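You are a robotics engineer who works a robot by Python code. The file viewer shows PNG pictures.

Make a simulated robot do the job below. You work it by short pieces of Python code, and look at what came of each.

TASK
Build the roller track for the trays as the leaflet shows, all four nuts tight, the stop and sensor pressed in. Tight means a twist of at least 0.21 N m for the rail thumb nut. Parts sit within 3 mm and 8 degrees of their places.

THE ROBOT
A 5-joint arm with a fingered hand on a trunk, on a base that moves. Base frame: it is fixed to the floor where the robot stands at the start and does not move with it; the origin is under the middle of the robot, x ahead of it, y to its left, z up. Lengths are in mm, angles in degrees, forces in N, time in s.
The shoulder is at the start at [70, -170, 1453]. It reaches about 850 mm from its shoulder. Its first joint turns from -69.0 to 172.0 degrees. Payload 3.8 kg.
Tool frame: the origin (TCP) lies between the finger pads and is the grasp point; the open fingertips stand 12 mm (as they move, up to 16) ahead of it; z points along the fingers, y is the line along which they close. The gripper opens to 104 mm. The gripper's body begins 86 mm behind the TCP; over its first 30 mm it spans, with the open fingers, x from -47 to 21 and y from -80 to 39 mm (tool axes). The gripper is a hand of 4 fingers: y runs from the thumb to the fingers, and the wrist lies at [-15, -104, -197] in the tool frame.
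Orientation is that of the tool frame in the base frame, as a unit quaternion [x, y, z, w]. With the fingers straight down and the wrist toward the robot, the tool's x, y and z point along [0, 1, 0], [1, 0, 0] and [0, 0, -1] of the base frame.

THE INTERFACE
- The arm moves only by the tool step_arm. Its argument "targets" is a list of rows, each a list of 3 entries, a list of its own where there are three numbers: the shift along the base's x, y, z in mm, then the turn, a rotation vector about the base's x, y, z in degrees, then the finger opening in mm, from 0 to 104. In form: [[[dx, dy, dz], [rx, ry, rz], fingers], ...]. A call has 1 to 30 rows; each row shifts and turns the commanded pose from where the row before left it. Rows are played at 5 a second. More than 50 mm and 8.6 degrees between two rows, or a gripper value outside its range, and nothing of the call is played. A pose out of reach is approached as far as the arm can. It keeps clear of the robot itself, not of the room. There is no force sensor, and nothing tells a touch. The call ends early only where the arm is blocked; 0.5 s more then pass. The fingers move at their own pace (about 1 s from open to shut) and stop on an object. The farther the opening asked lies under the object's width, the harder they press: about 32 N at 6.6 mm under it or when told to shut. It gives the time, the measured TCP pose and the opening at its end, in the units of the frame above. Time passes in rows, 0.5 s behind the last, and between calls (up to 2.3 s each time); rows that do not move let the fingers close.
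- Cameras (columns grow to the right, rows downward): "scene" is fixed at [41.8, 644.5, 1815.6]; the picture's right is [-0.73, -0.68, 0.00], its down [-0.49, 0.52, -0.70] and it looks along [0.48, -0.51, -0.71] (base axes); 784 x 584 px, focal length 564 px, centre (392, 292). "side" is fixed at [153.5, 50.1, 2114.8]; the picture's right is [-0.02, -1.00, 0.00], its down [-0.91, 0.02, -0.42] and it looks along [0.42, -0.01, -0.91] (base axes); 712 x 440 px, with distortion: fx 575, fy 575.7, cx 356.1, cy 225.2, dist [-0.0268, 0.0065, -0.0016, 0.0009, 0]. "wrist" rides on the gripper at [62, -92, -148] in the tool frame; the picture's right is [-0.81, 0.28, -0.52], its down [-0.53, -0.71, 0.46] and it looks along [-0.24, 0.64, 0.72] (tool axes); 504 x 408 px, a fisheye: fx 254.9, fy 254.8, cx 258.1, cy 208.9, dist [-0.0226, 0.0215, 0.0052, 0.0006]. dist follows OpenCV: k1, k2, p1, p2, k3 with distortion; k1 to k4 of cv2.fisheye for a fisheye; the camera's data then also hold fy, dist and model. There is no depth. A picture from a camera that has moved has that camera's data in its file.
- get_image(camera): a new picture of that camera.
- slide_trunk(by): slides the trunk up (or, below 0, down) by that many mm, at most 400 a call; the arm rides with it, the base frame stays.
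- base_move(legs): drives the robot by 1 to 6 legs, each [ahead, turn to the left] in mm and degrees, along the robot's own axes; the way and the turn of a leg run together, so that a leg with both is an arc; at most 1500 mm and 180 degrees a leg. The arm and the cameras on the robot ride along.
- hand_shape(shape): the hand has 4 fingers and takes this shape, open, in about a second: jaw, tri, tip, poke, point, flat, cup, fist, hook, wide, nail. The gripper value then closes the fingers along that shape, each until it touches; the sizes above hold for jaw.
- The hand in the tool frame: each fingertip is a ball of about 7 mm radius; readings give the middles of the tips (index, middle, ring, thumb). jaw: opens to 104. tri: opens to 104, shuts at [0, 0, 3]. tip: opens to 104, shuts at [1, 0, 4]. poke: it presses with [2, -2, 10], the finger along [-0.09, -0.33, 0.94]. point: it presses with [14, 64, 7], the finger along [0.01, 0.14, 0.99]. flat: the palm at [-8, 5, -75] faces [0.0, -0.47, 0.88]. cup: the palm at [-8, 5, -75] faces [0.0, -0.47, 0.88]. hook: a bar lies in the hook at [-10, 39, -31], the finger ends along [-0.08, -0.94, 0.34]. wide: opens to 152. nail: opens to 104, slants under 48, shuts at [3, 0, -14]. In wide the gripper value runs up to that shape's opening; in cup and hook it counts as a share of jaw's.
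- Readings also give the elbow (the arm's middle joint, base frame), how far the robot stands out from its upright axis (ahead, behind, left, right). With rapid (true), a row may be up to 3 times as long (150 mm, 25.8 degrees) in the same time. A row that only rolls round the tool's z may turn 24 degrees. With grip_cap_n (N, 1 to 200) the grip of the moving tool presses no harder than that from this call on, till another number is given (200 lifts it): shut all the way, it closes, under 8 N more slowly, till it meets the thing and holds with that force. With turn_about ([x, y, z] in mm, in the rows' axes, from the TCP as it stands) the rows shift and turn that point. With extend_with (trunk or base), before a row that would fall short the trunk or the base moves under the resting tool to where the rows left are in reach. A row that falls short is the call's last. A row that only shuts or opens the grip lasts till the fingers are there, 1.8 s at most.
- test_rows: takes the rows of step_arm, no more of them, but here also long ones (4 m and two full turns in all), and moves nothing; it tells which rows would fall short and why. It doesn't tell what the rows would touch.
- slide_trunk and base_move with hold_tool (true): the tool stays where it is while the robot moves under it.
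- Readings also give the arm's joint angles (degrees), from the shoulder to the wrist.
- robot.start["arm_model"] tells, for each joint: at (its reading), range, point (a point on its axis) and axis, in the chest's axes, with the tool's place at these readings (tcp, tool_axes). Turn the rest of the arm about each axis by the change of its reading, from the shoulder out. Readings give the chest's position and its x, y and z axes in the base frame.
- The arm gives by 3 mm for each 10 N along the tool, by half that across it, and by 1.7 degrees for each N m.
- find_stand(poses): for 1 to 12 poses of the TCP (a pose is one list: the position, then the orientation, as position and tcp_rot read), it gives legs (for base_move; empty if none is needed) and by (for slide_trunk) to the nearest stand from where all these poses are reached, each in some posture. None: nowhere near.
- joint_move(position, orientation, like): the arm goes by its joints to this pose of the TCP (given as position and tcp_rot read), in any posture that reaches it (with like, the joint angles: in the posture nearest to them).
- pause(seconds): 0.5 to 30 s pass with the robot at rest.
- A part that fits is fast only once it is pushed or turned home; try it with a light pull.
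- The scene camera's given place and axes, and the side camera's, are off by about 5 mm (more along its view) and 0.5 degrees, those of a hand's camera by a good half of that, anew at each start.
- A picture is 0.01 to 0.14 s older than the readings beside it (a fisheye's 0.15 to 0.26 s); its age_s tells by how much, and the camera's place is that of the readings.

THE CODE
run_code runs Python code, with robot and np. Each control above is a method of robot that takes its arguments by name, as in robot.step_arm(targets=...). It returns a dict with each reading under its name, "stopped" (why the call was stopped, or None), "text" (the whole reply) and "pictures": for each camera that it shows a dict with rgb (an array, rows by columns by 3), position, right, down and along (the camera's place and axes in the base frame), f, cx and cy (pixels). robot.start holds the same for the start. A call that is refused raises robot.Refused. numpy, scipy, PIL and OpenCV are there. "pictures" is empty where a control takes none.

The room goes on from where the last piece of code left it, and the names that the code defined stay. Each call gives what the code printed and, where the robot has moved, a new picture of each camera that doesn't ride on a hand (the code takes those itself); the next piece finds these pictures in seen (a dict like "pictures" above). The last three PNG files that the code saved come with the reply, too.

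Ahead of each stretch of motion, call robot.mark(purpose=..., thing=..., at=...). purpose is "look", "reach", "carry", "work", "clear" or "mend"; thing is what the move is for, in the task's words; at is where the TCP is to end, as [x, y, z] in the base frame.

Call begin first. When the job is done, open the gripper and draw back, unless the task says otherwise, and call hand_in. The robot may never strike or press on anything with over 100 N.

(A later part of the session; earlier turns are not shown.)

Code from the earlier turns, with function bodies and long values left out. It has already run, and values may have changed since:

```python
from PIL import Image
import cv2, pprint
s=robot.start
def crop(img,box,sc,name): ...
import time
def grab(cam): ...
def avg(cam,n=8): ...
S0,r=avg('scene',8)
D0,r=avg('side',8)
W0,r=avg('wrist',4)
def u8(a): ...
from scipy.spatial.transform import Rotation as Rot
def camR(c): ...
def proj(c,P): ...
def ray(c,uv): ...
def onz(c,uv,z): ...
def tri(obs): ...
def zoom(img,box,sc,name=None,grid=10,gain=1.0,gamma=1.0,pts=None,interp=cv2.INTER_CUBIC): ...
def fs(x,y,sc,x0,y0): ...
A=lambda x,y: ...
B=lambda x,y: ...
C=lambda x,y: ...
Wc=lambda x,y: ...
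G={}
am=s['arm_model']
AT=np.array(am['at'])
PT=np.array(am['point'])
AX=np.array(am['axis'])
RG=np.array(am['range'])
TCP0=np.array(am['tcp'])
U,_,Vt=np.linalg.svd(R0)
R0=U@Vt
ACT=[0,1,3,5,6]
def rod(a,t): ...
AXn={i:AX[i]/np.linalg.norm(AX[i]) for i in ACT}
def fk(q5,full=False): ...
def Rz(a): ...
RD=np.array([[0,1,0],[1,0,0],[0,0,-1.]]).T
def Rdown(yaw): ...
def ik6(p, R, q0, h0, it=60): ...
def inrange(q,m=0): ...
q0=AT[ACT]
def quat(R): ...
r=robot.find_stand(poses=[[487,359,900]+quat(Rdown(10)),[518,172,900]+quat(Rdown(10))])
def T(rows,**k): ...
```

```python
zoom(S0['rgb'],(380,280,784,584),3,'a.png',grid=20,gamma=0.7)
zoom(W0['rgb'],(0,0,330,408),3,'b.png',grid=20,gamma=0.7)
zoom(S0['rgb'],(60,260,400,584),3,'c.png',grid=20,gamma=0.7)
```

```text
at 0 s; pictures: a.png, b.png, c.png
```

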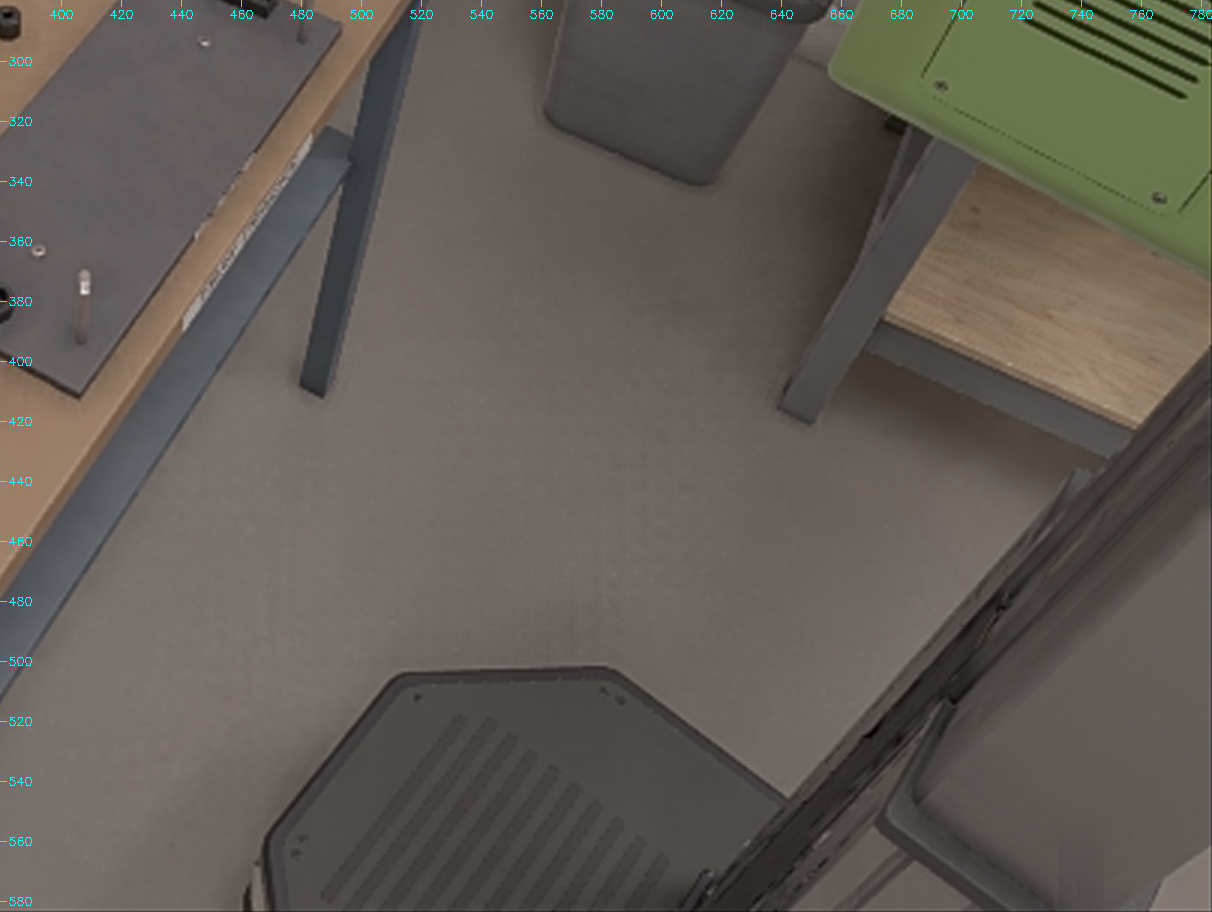

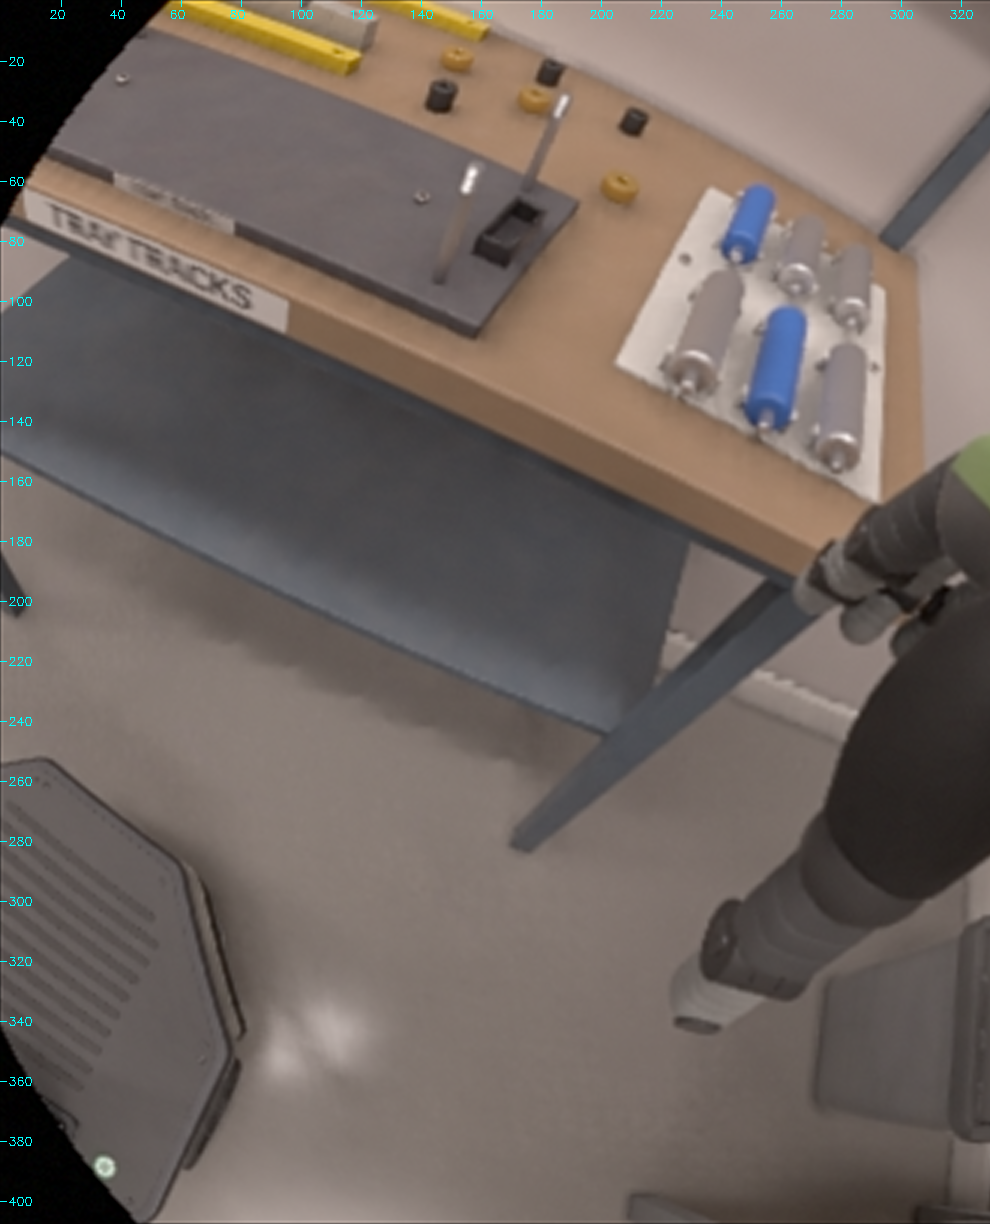

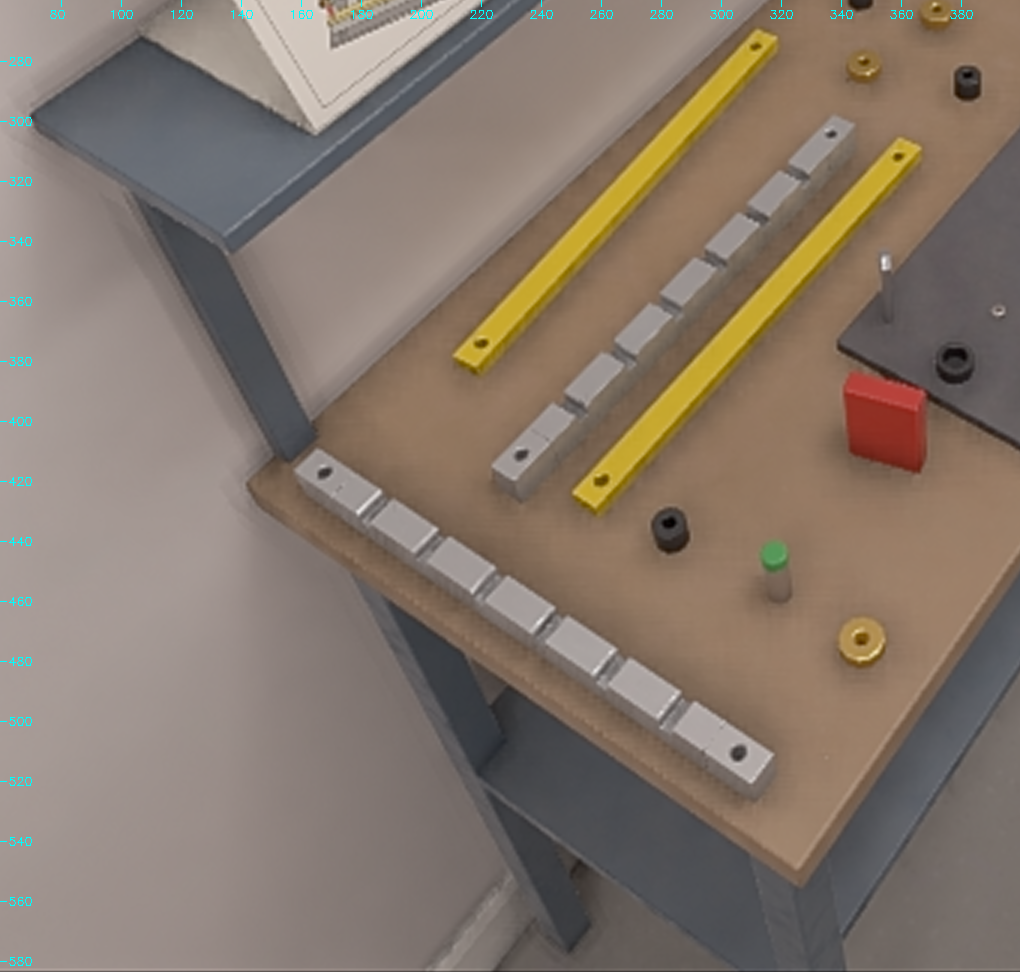

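```python
TH=10.4
def bn(P):
    P=np.array(P,float); return (P@Rz(TH))  # (n, s, z): depth, along-left, height
def t2(name,*obs):
    P,e=tri([(c,np.array(u,float)) for c,u in obs]); print(name,P,'bench',bn(P),e); return P
a_=lambda x,y:fs(x,y,3,380,280); b_=lambda x,y:fs(x,y,3,0,0); c_=lambda x,y:fs(x,y,3,60,260)
t2('baseFL',(S0,a_(265,840)),(W0,b_(47,760)))
t2('baseFR',(S0,a_(398,675)),(W0,b_(183,865)))
t2('baseR',(S0,a_(610,668)),(W0,b_(233,1050)))
t2('screwFR',(S0,a_(418,697)),(W0,b_(165,875)))
t2('legfoot',(S0,a_(322,396)),(W0,b_(528,851)))
t2('lowshelf',(S0,a_(350,162)),(W0,b_(610,733)))
t2('shelfNL',(S0,c_(230,238)),(D0,(94,187)))
t2('shelfNR',(S0,(460,74)),(D0,(604,99)))
t2('shelfFL',(S0,c_(32,116)),(D0,(93,123)))
t2('leafBL',(S0,c_(318,133)),(D0,(129.5,176)))
t2('leafBR',(S0,(336,168)),(D0,(356,137)))
t2('leafTL',(S0,(41.5,104)),(D0,(56,22)))
t2('benchFL',(S0,c_(249,485)),(D0,C(34,226)))
t2('benchFR',(S0,A(385,38)),(D0,C(1175,27)))
t2('postL',(S0,c_(290,458)),(D0,C(62,226)))
print('legL foot',bn(onz(D0,(247,414),0)), 'legR', bn(onz(D0,(493,364),0)))
print('other table leg',onz(S0,a_(810,424),0),onz(S0,a_(780,408),0), 'bin',onz(S0,a_(712,183),0),onz(S0,a_(545,117),0))
for k in G: print(k,bn(G[k]))
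```

```text
baseFL [260.35 104.46 240.31] bench [274.93  55.74 240.31] [array([2.36, 1.81]), array([ 1.  , -1.91])]
baseFR [ 261.47 -102.    239.85] bench [ 238.76 -147.52  239.85] [array([1.88, 1.28]), array([ 0.7 , -1.66])]
baseR [ 118.24 -246.58  240.86] bench [  71.78 -263.88  240.86] [array([1.82, 0.78]), array([ 0.34, -1.55])]
screwFR [237.18 -93.08 248.15] bench [ 216.48 -134.36  248.15] [array([1.06, 0.7 ]), array([ 0.38, -0.92])]
legfoot [ 586.49 -477.7   -52.74] bench [ 490.63 -575.72  -52.74] [array([0.77, 0.8 ]), array([ 0.42, -0.72])]
lowshelf [ 593.46 -440.01  432.61] bench [ 504.28 -539.91  432.61] [array([1.  , 1.62]), array([ 1.25, -1.44])]
shelfNL [ 656.91  516.97 1200.54] bench [ 739.44  389.89 1200.54] [array([-0.15, -0.08]), array([0.07, 0.11])]
shelfNR [ 825.41 -437.06 1217.02] bench [ 732.95 -578.89 1217.02] [array([0.95, 0.6 ]), array([-0.52, -1.3 ])]
shelfFL [ 797.29  543.82 1202.76] bench [ 882.37  390.96 1202.76] [array([1.34, 0.7 ]), array([-0.66, -0.93])]
leafBL [ 676.73  453.61 1207.73] bench [ 747.5   323.99 1207.73] [array([1.24, 0.69]), array([-0.59, -0.97])]
leafBR [ 749.38   40.76 1213.8 ] bench [ 744.42  -95.19 1213.8 ] [array([1.22, 0.79]), array([-0.61, -1.35])]
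leafTL [ 765.2   470.   1497.51] bench [ 837.47  324.15 1497.51] [array([2.4 , 1.66]), array([-1.45, -1.75])]
benchFL [795.11 543.24 859.61] bench [880.11 390.78 859.61] [array([1.36, 0.67]), array([-0.57, -1.03])]
benchFR [ 964.53 -411.98  871.01] bench [ 874.32 -579.33  871.01] [array([1.45, 0.85]), array([-0.74, -1.78])]
postL [788.89 516.08 868.13] bench [869.09 365.19 868.13] [array([0.64, 0.33]), array([-0.27, -0.5 ])]
legL foot [468.38 352.71   0.  ] legR [ 465.09 -550.27    0.  ]
other table leg [ 112.77 -824.4     0.  ] [ 150.13 -820.6     0.  ] bin [  384.3 -1095.9     0. ] [  618.93 -1045.08     0.  ]
studFL_top [602.28  66.76 943.78]
studNL_top [478.14  66.02 947.71]
studFR_top [ 600.66 -260.14  950.88]
studNR_top [ 478.86 -262.74  946.91]
screwL [540.79  22.31 878.33]
screwR [ 540.97 -217.21  878.31]
sock [541.12  76.3  887.07]
plNL [460.29 100.11 869.73]
plFL [621.41  99.87 871.02]
plNR [ 460.12 -295.02  873.57]
sp1 [625.41 271.48 878.47]
sp2 [ 682.27 -154.09  886.53]
sp3 [ 811.53 -191.58  889.71]
sp4 [ 791.94 -280.82  890.88]
n1 [480.08 269.11 876.3 ]
n2 [ 760.26 -124.74  882.68]
n3 [ 745.73 -205.88  883.55]
n4 [ 670.26 -311.09  881.23]
sensor [543.96 265.47 909.21]
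y1L [682.21 271.21 875.37]
y1R [681.82 -58.57 878.53]
y2L [821.63 235.59 878.21]
y2R [843.63 -92.92 881.35]
g1L [729.69 289.76 889.38]
g1R [729.09 -39.87 893.21]
g2F [824.87 365.89 889.48]
g2N [493.64 365.53 887.39]
trayS1 [ 625.61 -378.15  873.56]
trayS2 [ 624.24 -530.86  876.14]
benchNL [436.96 389.13 857.01]
benchNR [ 437.2  -579.78  868.  ]
at 0 s; pictures: none, as the robot has not moved
```

```python
import matplotlib
matplotlib.use('Agg')
import matplotlib.pyplot as plt
```

```text
Traceback (most recent call last):
  File "code9", line 2, in <module>
    import matplotlib
ModuleNotFoundError: No module named 'matplotlib'
at 0 s; pictures: none, as the robot has not moved
```

```python
SH=np.array([70,-169.25,0.1]); UA=np.array([29.66,0,-339.47]); FA=np.array([-29.63,0,-283.41])
p00,R00,P00,_=fk([0,0,0,0,0],True)
WT=R00.T@(P00[3]-p00); AT7=R00.T@np.array([0,0,-1.]); print(WT,AT7)
def Rv(axis,t):
    t=np.radians(np.asarray(t,float)); c,s_=np.cos(t),np.sin(t); o=np.ones_like(t); z=0*t
    if axis=='x': M=[[o,z,z],[z,c,-s_],[z,s_,c]]
    if axis=='y': M=[[c,z,s_],[z,o,z],[-s_,z,c]]
    if axis=='z': M=[[c,-s_,z],[s_,c,z],[z,z,o]]
    return np.moveaxis(np.array(M),[0,1],[-2,-1])
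def fkv(Q):
    Q=np.asarray(Q,float)
    Ra=Rv('y',-Q[...,0])@Rv('x',-Q[...,1]); E=SH+Ra@UA
    Rb=Ra@Rv('y',-Q[...,2]); W=E+Rb@FA
    Rc=Rb@Rv('y',-Q[...,3])@Rv('z',-Q[...,4]); R=Rc@R00
    return W-R@WT,R,E,W
for q in ([10,20,30,40,50],[-53.01,75.86,115.12,-25.13,75.86]): print(fkv(q)[0],fk(q)[0], np.abs(fkv(q)[1]-fk(q)[1]).max())
# sample q1,q2,q4 ; solve q6,q7 for tool z straight down
def down_family(q1,q2,q4,zt=np.array([0,0,-1.])):
    Rb=Rv('y',-q1)@Rv('x',-q2)@Rv('y',-q4)
    v=np.einsum('...ji,j->...i',Rb,zt)   # wanted tool z in forearm frame
    z0=R00[:,2]; rho=np.hypot(z0[0],z0[1]); ph0=np.arctan2(z0[1],z0[0])
    out=[]
    sv=v[...,1]/rho; ok=np.abs(sv)<=1
    for br in (0,1):
        ph=np.arcsin(np.clip(sv,-1,1)); 
        if br: ph=np.pi-ph
        q7=-np.degrees(ph-ph0); q7=(q7+180)%360-180
        ux=rho*np.cos(ph); uz=z0[2]
        q6=-np.degrees(np.arctan2(v[...,0],v[...,2])-np.arctan2(ux,uz)); q6=(q6+180)%360-180
        Q=np.stack([q1,q2,q4,q6,q7],-1)
        out.append(Q[ok&(np.abs(q6)<112)&(np.abs(q7)<170)])
    return np.concatenate(out)
rng=np.random.default_rng(0); N=2500000
Qs=down_family(rng.uniform(-64,168,N),rng.uniform(-21,145,N),rng.uniform(6,142,N))
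ps,Rs,Es,Ws=fkv(Qs); print(len(Qs),np.abs(Rs[:,2,2]+1).max())
yaws=np.degrees(np.arctan2(Rs[:,1,1],Rs[:,0,1]))
def slice_img(dz,tol=5):
    im=np.full((650,500,3),255,np.uint8)
    f=lambda x,y:(int(100-y*0.4),int(400-x*0.4))
    for v in range(-600,1000,100):
        cv2.line(im,f(v,400),f(v,-1000),(220,220,220),1); cv2.putText(im,str(v),(2,f(v,0)[1]),0,0.35,(0,0,0))
    for v in range(-1000,300,100):
        cv2.line(im,f(-700,v),f(1000,v),(220,220,220),1); cv2.putText(im,str(v),(f(0,v)[0]-12,12),0,0.3,(0,0,0))
    m=np.abs(ps[:,2]-dz)<tol
    for p,yw in zip(ps[m],yaws[m]):
        col=cv2.cvtColor(np.uint8([[[int((yw%360)/2),255,220]]]),cv2.COLOR_HSV2RGB)[0,0]
        cv2.circle(im,f(p[0],p[1]),1,tuple(int(c) for c in col),-1)
    for i,yw in enumerate(range(-180,180,30)):
        col=cv2.cvtColor(np.uint8([[[int((yw%360)/2),255,220]]]),cv2.COLOR_HSV2RGB)[0,0]
        cv2.putText(im,str(yw),(5+i*41,640),0,0.45,tuple(int(c) for c in col),2)
    cv2.putText(im,'dz %d'%dz,(380,40),0,0.7,(0,0,0),2)
    return im
ims=[slice_img(d) for d in (-250,-330,-400,-470,-540,-600)]
Image.fromarray(np.vstack([np.hstack(ims[:3]),np.hstack(ims[3:])])).save('a.png')
```

```text
[ -14.94 -104.42 -197.29] [0.  0.6 0.8]
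[ 527.73 -369.37 -586.21] [ 527.77 -369.34 -586.11] 0.00030249740227783484
[ 306.22 -392.93 -472.05] [ 306.2 -392.9 -472. ] 0.0001329976532624848
1395992 6.661338147750939e-16
at 0 s; pictures: a.png
```

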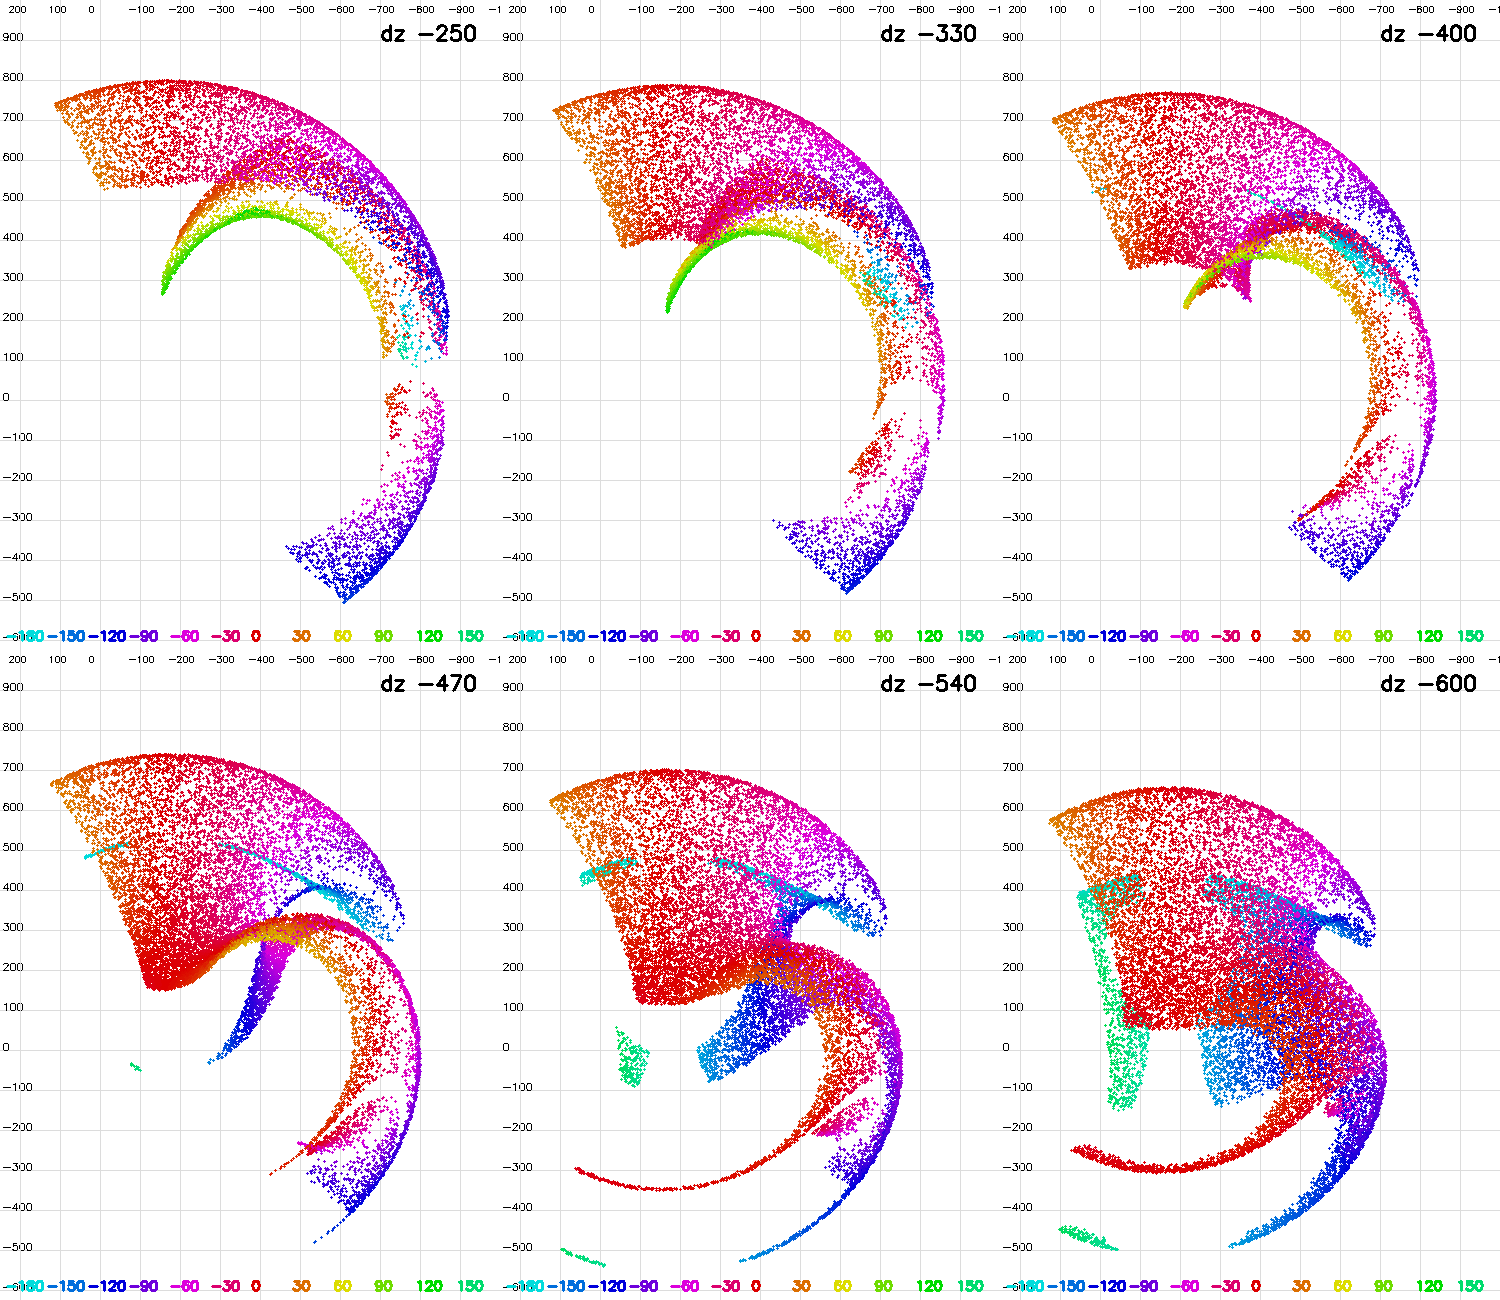

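```python
def ony(c,uv,y):
    d=ray(c,uv); t=(y-c['position'][1])/d[:,1]; return (c['position']+d*t[:,None]).squeeze()
for y in (60,100,130):
    print(y,'chest corner',ony(S0,(657,305),y),'chest bottom rear',ony(S0,(783,372),y),'chest top front',ony(S0,(735,160),y))
for y in (0,60,100):
    print(y,'column',ony(S0,(615,580),y),ony(S0,(783,397),y))
print(onz(S0,(612,583),240),onz(S0,(642,545),240))
zoom(S0['rgb'],(560,100,784,400),4,'a.png',grid=20,gamma=0.8)
zoom(S0['rgb'],(330,330,430,430),12,'b.png',gamma=0.7)
zoom(W0['rgb'],(130,20,310,170),7,'c.png',gamma=0.8)
```

```text
60 chest corner [ 130.45   60.   1297.81] chest bottom rear [ -19.96   60.   1295.87] chest top front [ 124.52   60.   1510.89]
100 chest corner [ 124.38  100.   1333.24] chest bottom rear [ -15.74  100.   1331.44] chest top front [ 118.86  100.   1531.74]
130 chest corner [ 119.83  130.   1359.82] chest bottom rear [ -12.57  130.   1358.11] chest top front [ 114.61  130.   1547.38]
0 column [-30.6    0.   481.54] [ -43.69    0.   1205.1 ]
60 column [-23.86  60.   605.74] [ -35.73   60.   1261.93]
100 column [-19.36 100.   688.54] [ -30.43  100.   1299.82]
[ -41.5  -104.66  240.  ] [ -54.71 -248.73  240.  ]
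at 0 s; pictures: a.png, b.png, c.png
```

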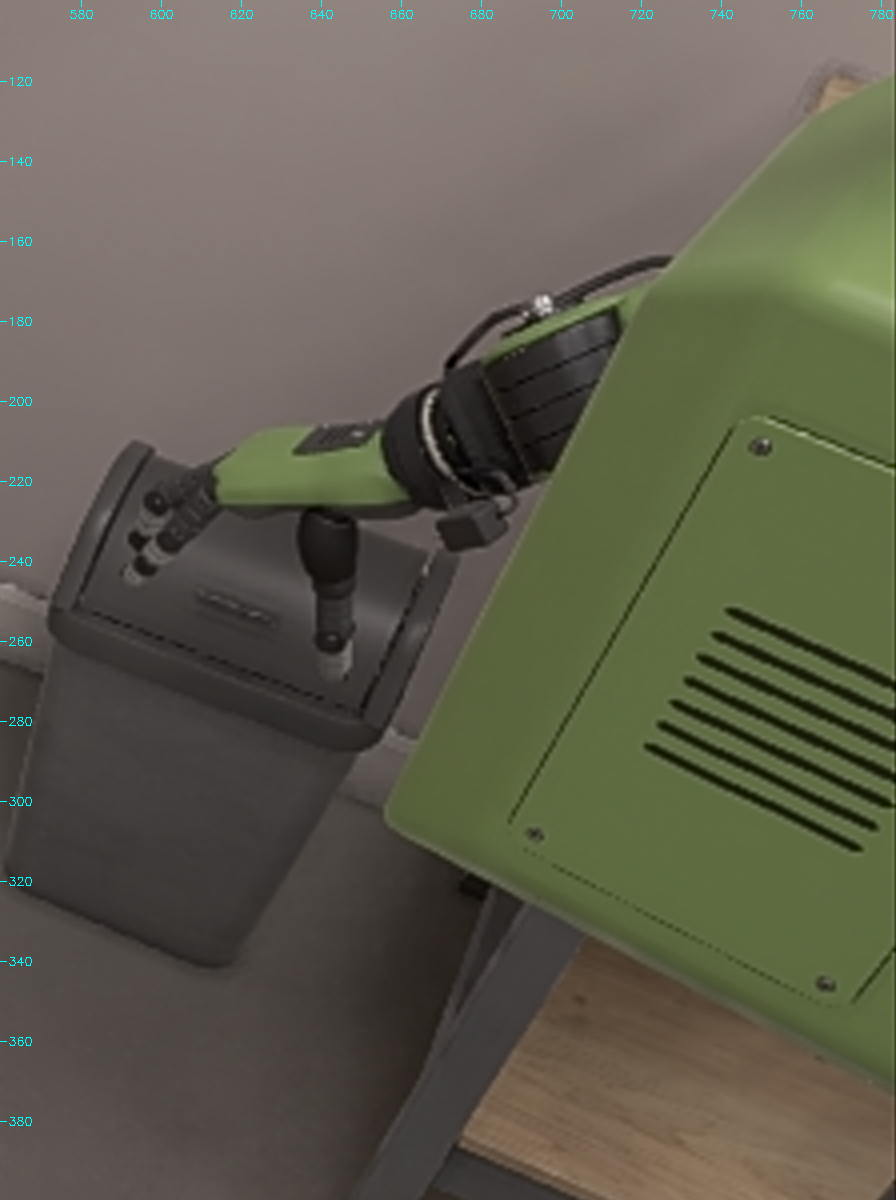

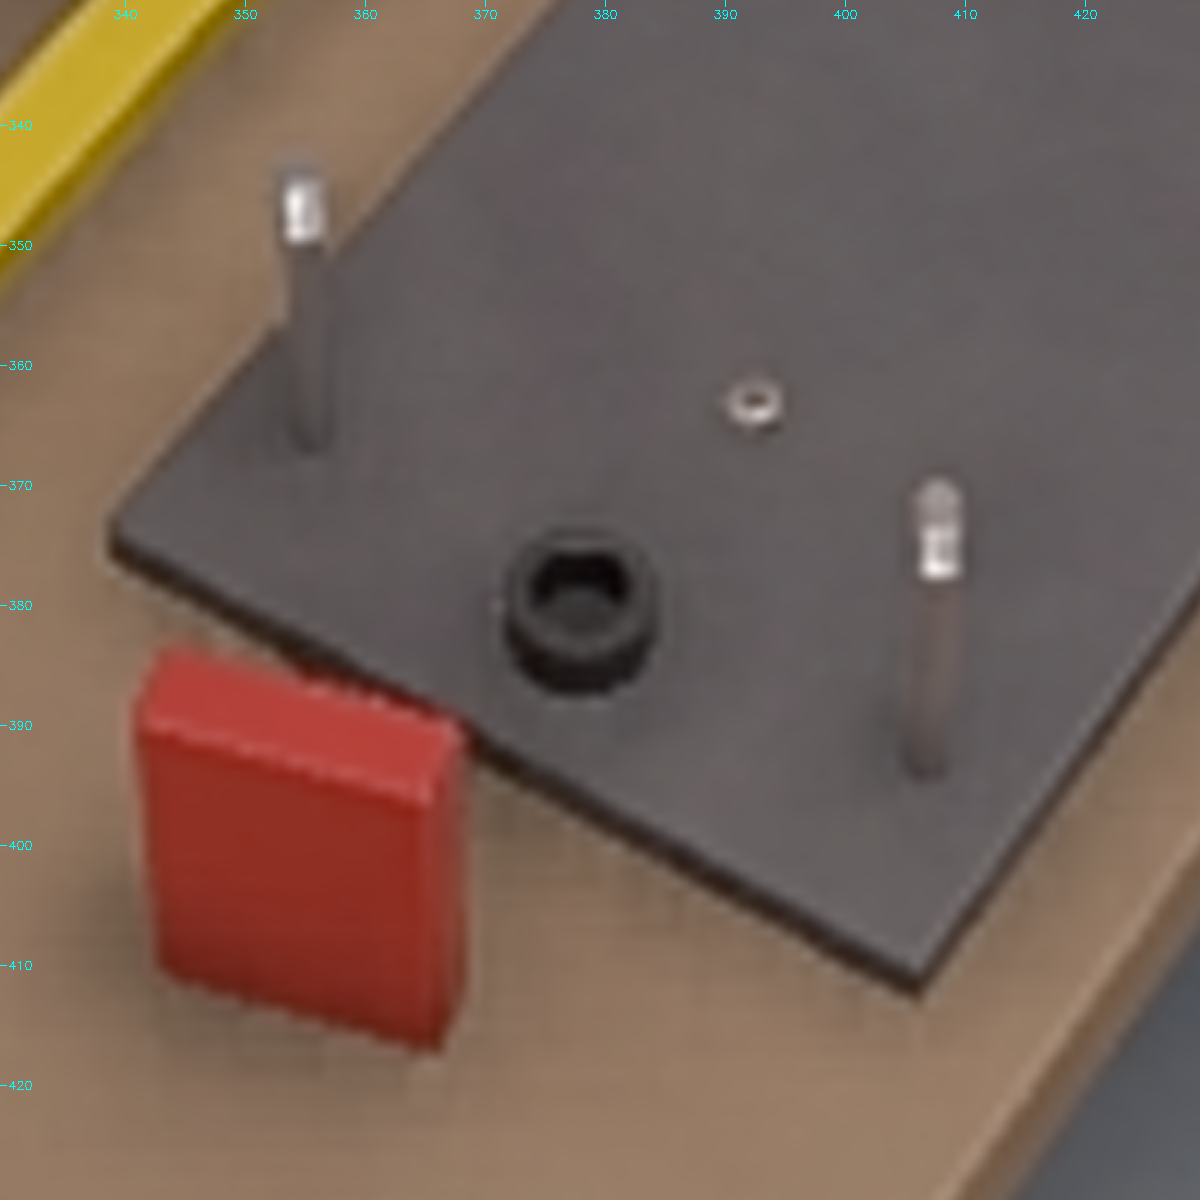

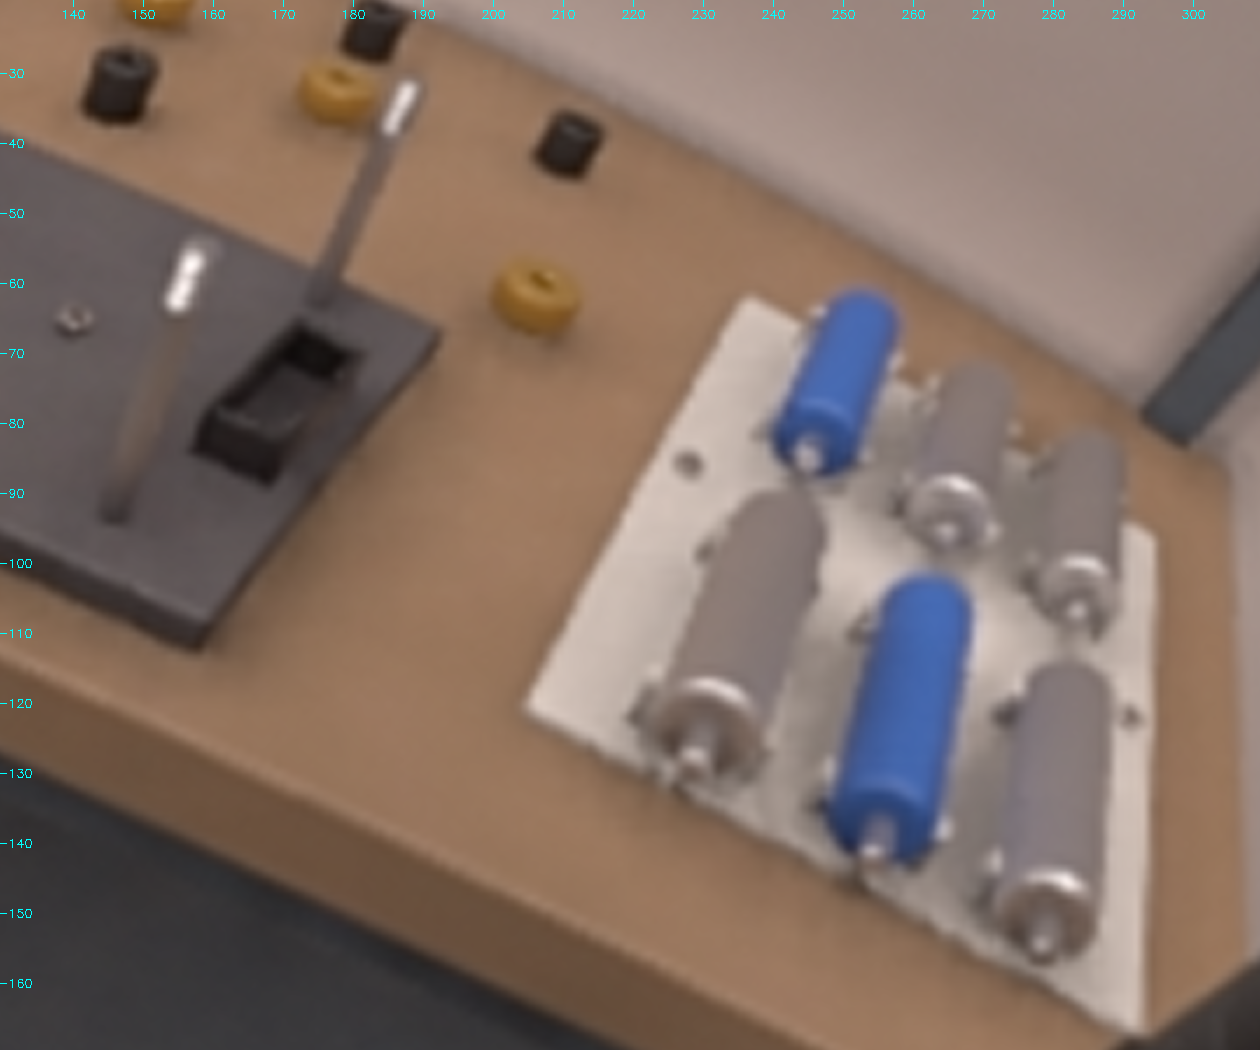

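```python
LO=RG[ACT,0].copy(); HI=RG[ACT,1].copy()
def jac(q):
    p,R,P,Ax=fk(q,True)
    Jp=np.cross(Ax,p-P).T*np.pi/180; Jr=Ax.T
    return p,R,Jp,Jr
def ikw(p,R,q0,w=(1,1,1),it=40,wr=5.0):
    # position exact; rotation error (deg) about tool x,y,z weighted by w
    q=np.array(q0,float); w=np.array(w,float)
    for k in range(it):
        pp,RR,Jp,Jr=jac(q)
        er=np.degrees(Rot.from_matrix(R@RR.T).as_rotvec())
        Wm=np.diag(w)@RR.T*wr
        J=np.vstack([30*Jp,Wm@Jr]); e=np.r_[30*(p-pp),Wm@er]
        d=np.linalg.solve(J.T@J+1e-4*np.eye(5),J.T@e)
        m=np.abs(d).max()
        if m>12: d*=12/m
        q+=d
        if m<1e-3: break
    pp,RR=fk(q); er=RR.T@np.degrees(Rot.from_matrix(R@RR.T).as_rotvec())
    return q,np.linalg.norm(p-pp),er
def yawof(R): return np.degrees(np.arctan2(R[1,1],R[0,1]))
def ikz(p,q0,zt=np.array([0,0,-1.]),it=60):
    q=np.array(q0,float)
    for k in range(it):
        pp,RR,Jp,Jr=jac(q)
        er=np.degrees(np.cross(RR[:,2],zt))
        J=np.vstack([Jp,5*RR[:,:2].T@Jr]); e=np.r_[p-pp,5*RR[:,:2].T@er]
        if np.linalg.norm(e)<1e-3: return q,True
        d=np.linalg.solve(J.T@J+1e-5*np.eye(5),J.T@e)
        m=np.abs(d).max()
        if m>10: d*=10/m
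        q+=d
    return q,False
def ikmain(p):
    p=np.array(p,float)
    pa=np.array([np.clip(np.hypot(p[0]-70,p[1]+169)+70,380,640),-154.4,p[2]])
    q,ok=ikz(pa,[10,0,80,-53,0])
    for t in (0.33,0.66,1):
        q,ok=ikz(pa+(p-pa)*t,q)
    return q,ok and inrange(q,1.5)
for dz in (-350,-430,-500,-560):
    print('dz',dz,' y=',list(range(100,-701,-100)))
    for x in range(750,299,-75):
        row=[]
        for y in range(100,-701,-100):
            q,ok=ikmain([x,y,dz]); row.append('%5.0f'%yawof(fk(q)[1]) if ok else '    .')
        print(x,' '.join(row))
```

```text
dz -350  y= [100, 0, -100, -200, -300, -400, -500, -600, -700]
750     .    18     7    -6   -18     .     .     .     .
675     .    23     9    -7   -23   -36   -46     .     .
600     .    29    10    -9   -27   -45   -59   -65     .
525     .    34    12   -10   -32   -55   -76   -86   -78
450     .     .    14   -11   -38   -69     .  -117  -106
375     .     .     .     .   -43     .     .     .  -140
300     .     .     .     .     .     .     .     .     .
dz -430  y= [100, 0, -100, -200, -300, -400, -500, -600, -700]
750     .     .     6    -5     .     .     .     .     .
675    33    22     8    -7   -21   -34     .     .     .
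600     .    26     9    -8   -25   -41   -55   -58     .
525     .    30    10    -9   -28   -49   -68   -79     .
450     .     .    11   -10   -32   -58   -89  -107   -97
375     .     .    12   -10   -33   -70     .     .  -130
300     .     .    10    -8   -28     .     .     .     .
dz -500  y= [100, 0, -100, -200, -300, -400, -500, -600, -700]
750     .     .     .     .     .     .     .     .     .
675     .    20     7    -6   -19   -30     .     .     .
600     .    23     8    -7   -22   -37   -49     .     .
525     .    26     9    -8   -25   -43   -60   -70     .
450     .    28    10    -8   -26   -48   -73   -92     .
375     .     .     9    -8   -26   -51  -105     .  -113
300     .     .     7    -6   -20   -43     .     .     .
dz -560  y= [100, 0, -100, -200, -300, -400, -500, -600, -700]
750     .     .     .     .     .     .     .     .     .
675     .     .     7    -6     .     .     .     .     .
600    34    21     8    -6   -20   -34     .     .     .
525     .    23     8    -7   -22   -38   -53     .     .
450     .    24     8    -7   -23   -40   -61   -77     .
375     .     .     8    -6   -21   -40   -70  -107     .
300     .     .     6    -5   -17   -32     .     .  -120
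at 0 s; pictures: none, as the robot has not moved
```

```python
# batch IK: position exact, yaw exact, least tilt
def resid_b(Q,p,yaw,wx=1.0,wy=1.0):
    pp,R,E,W=fkv(Q)
    Rt=Rv('z',yaw)@RD
    Rr=np.swapaxes(Rt,-1,-2)@R
    v=np.degrees(np.stack([Rr[...,2,1]-Rr[...,1,2],Rr[...,0,2]-Rr[...,2,0],Rr[...,1,0]-Rr[...,0,1]],-1)/2)
    return np.concatenate([(pp-p)*10,v*np.array([wx,wy,10])],-1),v
def solve_b(Q,p,yaw,it=8,**k):
    Q=Q.copy()
    for _ in range(it):
        r,v=resid_b(Q,p,yaw,**k)
        J=np.stack([(resid_b(Q+1e-3*np.eye(5)[i],p,yaw,**k)[0]-r)/1e-3 for i in range(5)],-1)
        H=np.swapaxes(J,-1,-2)@J+1e-3*np.eye(5)
        d=-np.linalg.solve(H,(np.swapaxes(J,-1,-2)@r[...,None]))[...,0]
        m=np.abs(d).max(-1,keepdims=True); d*=np.minimum(1,8/np.maximum(m,1e-9))
        Q+=d
    r,v=resid_b(Q,p,yaw,**k)
    return Q,np.linalg.norm(r[...,:3],axis=-1)/10,v
m=(ps[:,0]>150)&(ps[:,2]>-600)&(ps[:,2]<-230)&(ps[:,1]<-150)&(Qs[:,1]>15)
idx=np.random.default_rng(1).choice(np.where(m)[0],12000,replace=False)
def span(Q0,P0_,Y0,lim,step=6,n=30):
    out=[]
    for sg in (-1,1):
        Q=Q0.copy(); alive=np.ones(len(Q),bool); ext=np.zeros(len(Q))
        for k in range(1,n+1):
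            ii=np.where(alive)[0]
            if len(ii)==0: break
            Qn,ep,v=solve_b(Q[ii],P0_[ii],Y0[ii]+sg*k*step,it=5)
            ok=(ep<0.5)&(np.hypot(v[:,0],v[:,1])<lim)&(np.abs(v[:,2])<1)&np.all((Qn>LO+3)&(Qn<HI-3),1)&(np.abs(Qn-Q[ii]).max(1)<22)
            Q[ii]=Qn; alive[ii[~ok]]=False; ext[ii[ok]]=k*step
        out.append(ext)
    return out
t=time.time()
for lim in (1.5,3):
    lo_,hi_=span(Qs[idx],ps[idx],yaws[idx],lim)
    o=np.argsort(-(lo_+hi_))
    print('lim',lim,time.time()-t)
    for i in list(o[:14])+list(o[14:200:12]): print(ps[idx[i]].round(0),round(yaws[idx[i]]-lo_[i]),round(yaws[idx[i]]+hi_[i]),lo_[i]+hi_[i],Qs[idx[i]].round(0))
```

```text
lim 1.5 1.9127531051635742
[ 271. -431. -512.] -116 10 126.0 [ -18.   34.  108. -105.  116.]
[ 283. -429. -507.] -116 4 120.0 [-51.  67. 107. -22.  73.]
[ 280. -432. -511.] -117 -3 114.0 [-51.  66. 107. -22.  73.]
[ 270. -450. -522.] -113 1 114.0 [-24.  38. 108. -92. 109.]
[ 285. -437. -514.] -122 -8 114.0 [-36.  48. 113. -65.  89.]
[ 283. -449. -512.] -109 -1 108.0 [-49.  65. 106. -29.  79.]
[ 285. -437. -519.] -121 -13 108.0 [ -13.   33.  103. -107.  118.]
[ 279. -450. -521.] -117 -9 108.0 [-21.  37. 106. -95. 109.]
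[ 270. -456. -536.] -115 -13 102.0 [-46.  57. 103. -30.  76.]
[ 275. -455. -525.] -111 -9 102.0 [-48.  61. 104. -29.  78.]
[ 264. -461. -530.] -105 -3 102.0 [-30.  43. 108. -79. 103.]
[ 294. -430. -490.] -111 -9 102.0 [-25.  41. 116. -90.  99.]
[ 278. -461. -517.] -98 -2 96.0 [-51.  68. 101. -16.  74.]
[ 273. -462. -544.] -116 -20 96.0 [-41.  52. 103. -41.  80.]
[ 264. -464. -537.] -106 -10 96.0 [-49.  60. 100. -21.  73.]
[ 257. -476. -559.] -111 -21 90.0 [-44.  54.  97. -26.  74.]
[ 341. -549. -581.] -164 -80 84.0 [ 10.  34.  56. -86. 116.]
[ 269. -477. -549.] -106 -22 84.0 [-25.  40. 101. -80. 104.]
[ 275. -421. -492.] -109 -31 78.0 [ -18.   35.  112. -109.  115.]
[ 284. -418. -476.] -106 -28 78.0 [-26.  41. 120. -95. 101.]
[ 419. -542. -452.] -175 -103 72.0 [  44.   34.   30. -109.  138.]
[ 235. -508. -582.] -97 -25 72.0 [-30.  42.  93. -67. 106.]
[ 334. -566. -591.] -156 -84 72.0 [ 11.  34.  52. -81. 113.]
[ 410. -546. -470.] -175 -109 66.0 [  44.   34.   26. -105.  138.]
[ 347. -510. -554.] -139 -73 66.0 [  6.  33.  70. -97. 117.]
[ 389. -549. -518.] -164 -98 66.0 [  9.  37.  71. -90. 101.]
[ 346. -561. -576.] -155 -89 66.0 [ 11.  34.  55. -85. 113.]
[ 276. -409. -470.] -103 -37 66.0 [-32.  44. 124. -89.  99.]
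[ 272. -400. -458.] -97 -37 60.0 [-32.  45. 127. -92.  99.]
[ 255. -415. -475.] -108 -48 60.0 [-41.  51. 125. -80. 102.]
lim 3 4.718364715576172
[ 274. -437. -505.] -119 19 138.0 [-38.  50. 116. -68.  94.]
[ 263. -440. -520.] -123 9 132.0 [-54.  68. 101.  -9.  65.]
[ 278. -431. -504.] -117 15 132.0 [-55.  73. 103.  -7.  66.]
[ 267. -425. -513.] -120 12 132.0 [ -17.   33.  108. -108.  119.]
[ 267. -427. -520.] -122 10 132.0 [ -16.   33.  106. -107.  120.]
[ 301. -399. -475.] -103 29 132.0 [-57.  83. 107.  -3.  64.]
[ 287. -417. -490.] -108 24 132.0 [-57.  79. 104.  -3.  64.]
[ 271. -431. -512.] -122 10 132.0 [ -18.   34.  108. -105.  116.]
[ 288. -426. -494.] -114 18 132.0 [-55.  76. 104.  -6.  66.]
[ 278. -446. -507.] -119 13 132.0 [-55.  73. 100.  -6.  67.]
[ 294. -430. -490.] -111 21 132.0 [-25.  41. 116. -90.  99.]
[ 279. -430. -502.] -116 16 132.0 [-55.  74. 103.  -6.  66.]
[ 278. -426. -498.] -111 21 132.0 [-40.  52. 118. -64.  91.]
[ 301. -437. -487.] -110 16 126.0 [-55.  79. 103.  -6.  70.]
[ 302. -416. -482.] -107 19 126.0 [-55.  79. 106.  -8.  69.]
[ 295. -415. -490.] -111 15 126.0 [-51.  70. 112. -28.  77.]
[ 253. -445. -540.] -122 -2 120.0 [-51.  60. 100. -16.  67.]
[ 333. -514. -598.] -164 -50 114.0 [ 12.  30.  53. -91. 126.]
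[ 279. -455. -551.] -130 -22 108.0 [-38.  48. 102. -44.  78.]
[ 227. -490. -564.] -109 -1 108.0 [-34.  43. 100. -71. 108.]
[ 354. -521. -581.] -169 -61 108.0 [ 19.  30.  46. -93. 128.]
[ 375. -531. -550.] -172 -70 102.0 [ 24.  31.  44. -97. 128.]
[ 269. -478. -523.] -101 1 102.0 [-52.  68.  96.  -9.  72.]
[ 299. -471. -566.] -137 -35 102.0 [-29.  43.  97. -52.  80.]
[ 406. -505. -497.] -178 -76 102.0 [  28.   31.   51. -110.  131.]
[ 339. -543. -598.] -159 -57 102.0 [ 28.  31.  25. -84. 131.]
[ 302. -339. -449.] -49 47 96.0 [-59.  93. 114.  -1.  58.]
[ 254. -496. -581.] -116 -20 96.0 [-22.  38.  91. -79. 110.]
[ 415. -521. -484.] -179 -83 96.0 [  36.   32.   40. -108.  135.]
[ 344. -547. -581.] -164 -68 96.0 [ 14.  33.  51. -88. 119.]
at 0 s; pictures: none, as the robot has not moved
```

```python
def sheet(R,n2=240,n4=140,mg=3):
    a=R@AT7
    q2=np.linspace(LO[1]+mg,HI[1]-mg,n2)+1e-3; rho=np.hypot(a[0],a[2]); ph=np.arctan2(a[2],a[0])
    # a_x sin q1 - a_z cos q1 = rho sin(q1-ph)
    v=-a[1]/np.tan(np.radians(q2))/rho; ok=np.abs(v)<=1
    A1=[np.c_[np.degrees(ph+np.arcsin(v[ok])),q2[ok]],np.c_[np.degrees(ph+np.pi-np.arcsin(v[ok])),q2[ok]]]
    q1=np.linspace(LO[0]+mg,HI[0]-mg,n2); q2b=np.degrees(np.arctan2(-a[1],rho*np.sin(np.radians(q1)-ph)))
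    A1+=[np.c_[q1,q2b],np.c_[q1,q2b+180],np.c_[q1,q2b-180]]
    A1=np.vstack(A1); A1[:,0]=(A1[:,0]+180)%360-180
    A1=A1[(A1[:,0]>LO[0]+mg)&(A1[:,0]<HI[0]-mg)&(A1[:,1]>LO[1]+mg)&(A1[:,1]<HI[1]-mg)]
    q4=np.linspace(14,HI[2]-mg,n4)
    Q=np.zeros((len(A1),n4,5)); Q[...,:2]=A1[:,None]; Q[...,2]=q4; Q=Q.reshape(-1,5)
    Rb=Rv('y',-Q[:,0])@Rv('x',-Q[:,1])@Rv('y',-Q[:,2])
    M=np.swapaxes(Rb,-1,-2)@R@R00.T     # = Ry(-q6) Rz(-q7)
    Q[:,3]=-np.degrees(np.arctan2(M[:,0,2],M[:,2,2])); Q[:,4]=-np.degrees(np.arctan2(M[:,1,0],M[:,1,1]))
    Q=Q[(np.abs(Q[:,3])<115-mg)&(np.abs(Q[:,4])<172-mg)]
    return Q
def sheet_img(yaw):
    Q=sheet(Rdown(yaw)); p,R,E,W=fkv(Q)
    im=np.full((480,500,3),255,np.uint8)
    f=lambda x,y:(int(100-y*0.4),int(360-x*0.4))
    for v in range(-300,1000,100):
        cv2.line(im,f(v,400),f(v,-1000),(220,220,220),1); cv2.putText(im,str(v),(2,f(v,0)[1]),0,0.35,(0,0,0))
    for v in range(-1000,300,100):
        cv2.line(im,f(-700,v),f(1000,v),(220,220,220),1); cv2.putText(im,str(v),(f(0,v)[0]-12,12),0,0.3,(0,0,0))
    m=(p[:,2]>-600)&(p[:,2]<-150)
    p=p[m]; p=p[np.argsort(-p[:,2])]
    cf=lambda z:tuple(int(c) for c in cv2.cvtColor(np.uint8([[[int((z+600)/450*150),255,220]]]),cv2.COLOR_HSV2RGB)[0,0])
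    for pp in p: cv2.circle(im,f(pp[0],pp[1]),0,cf(pp[2]),-1)
    for i,z in enumerate(range(-600,-149,50)): cv2.putText(im,str(z),(5+i*48,472),0,0.45,cf(z),2)
    cv2.putText(im,'yaw %d'%yaw,(360,40),0,0.7,(0,0,0),2)
    return im
ims=[sheet_img(y) for y in (120,90,75,60,45,20,-60,-90,-110)]
Image.fromarray(np.vstack([np.hstack(ims[i:i+3]) for i in (0,3,6)])).save('a.png')
```

```text
at 0 s; pictures: a.png
```

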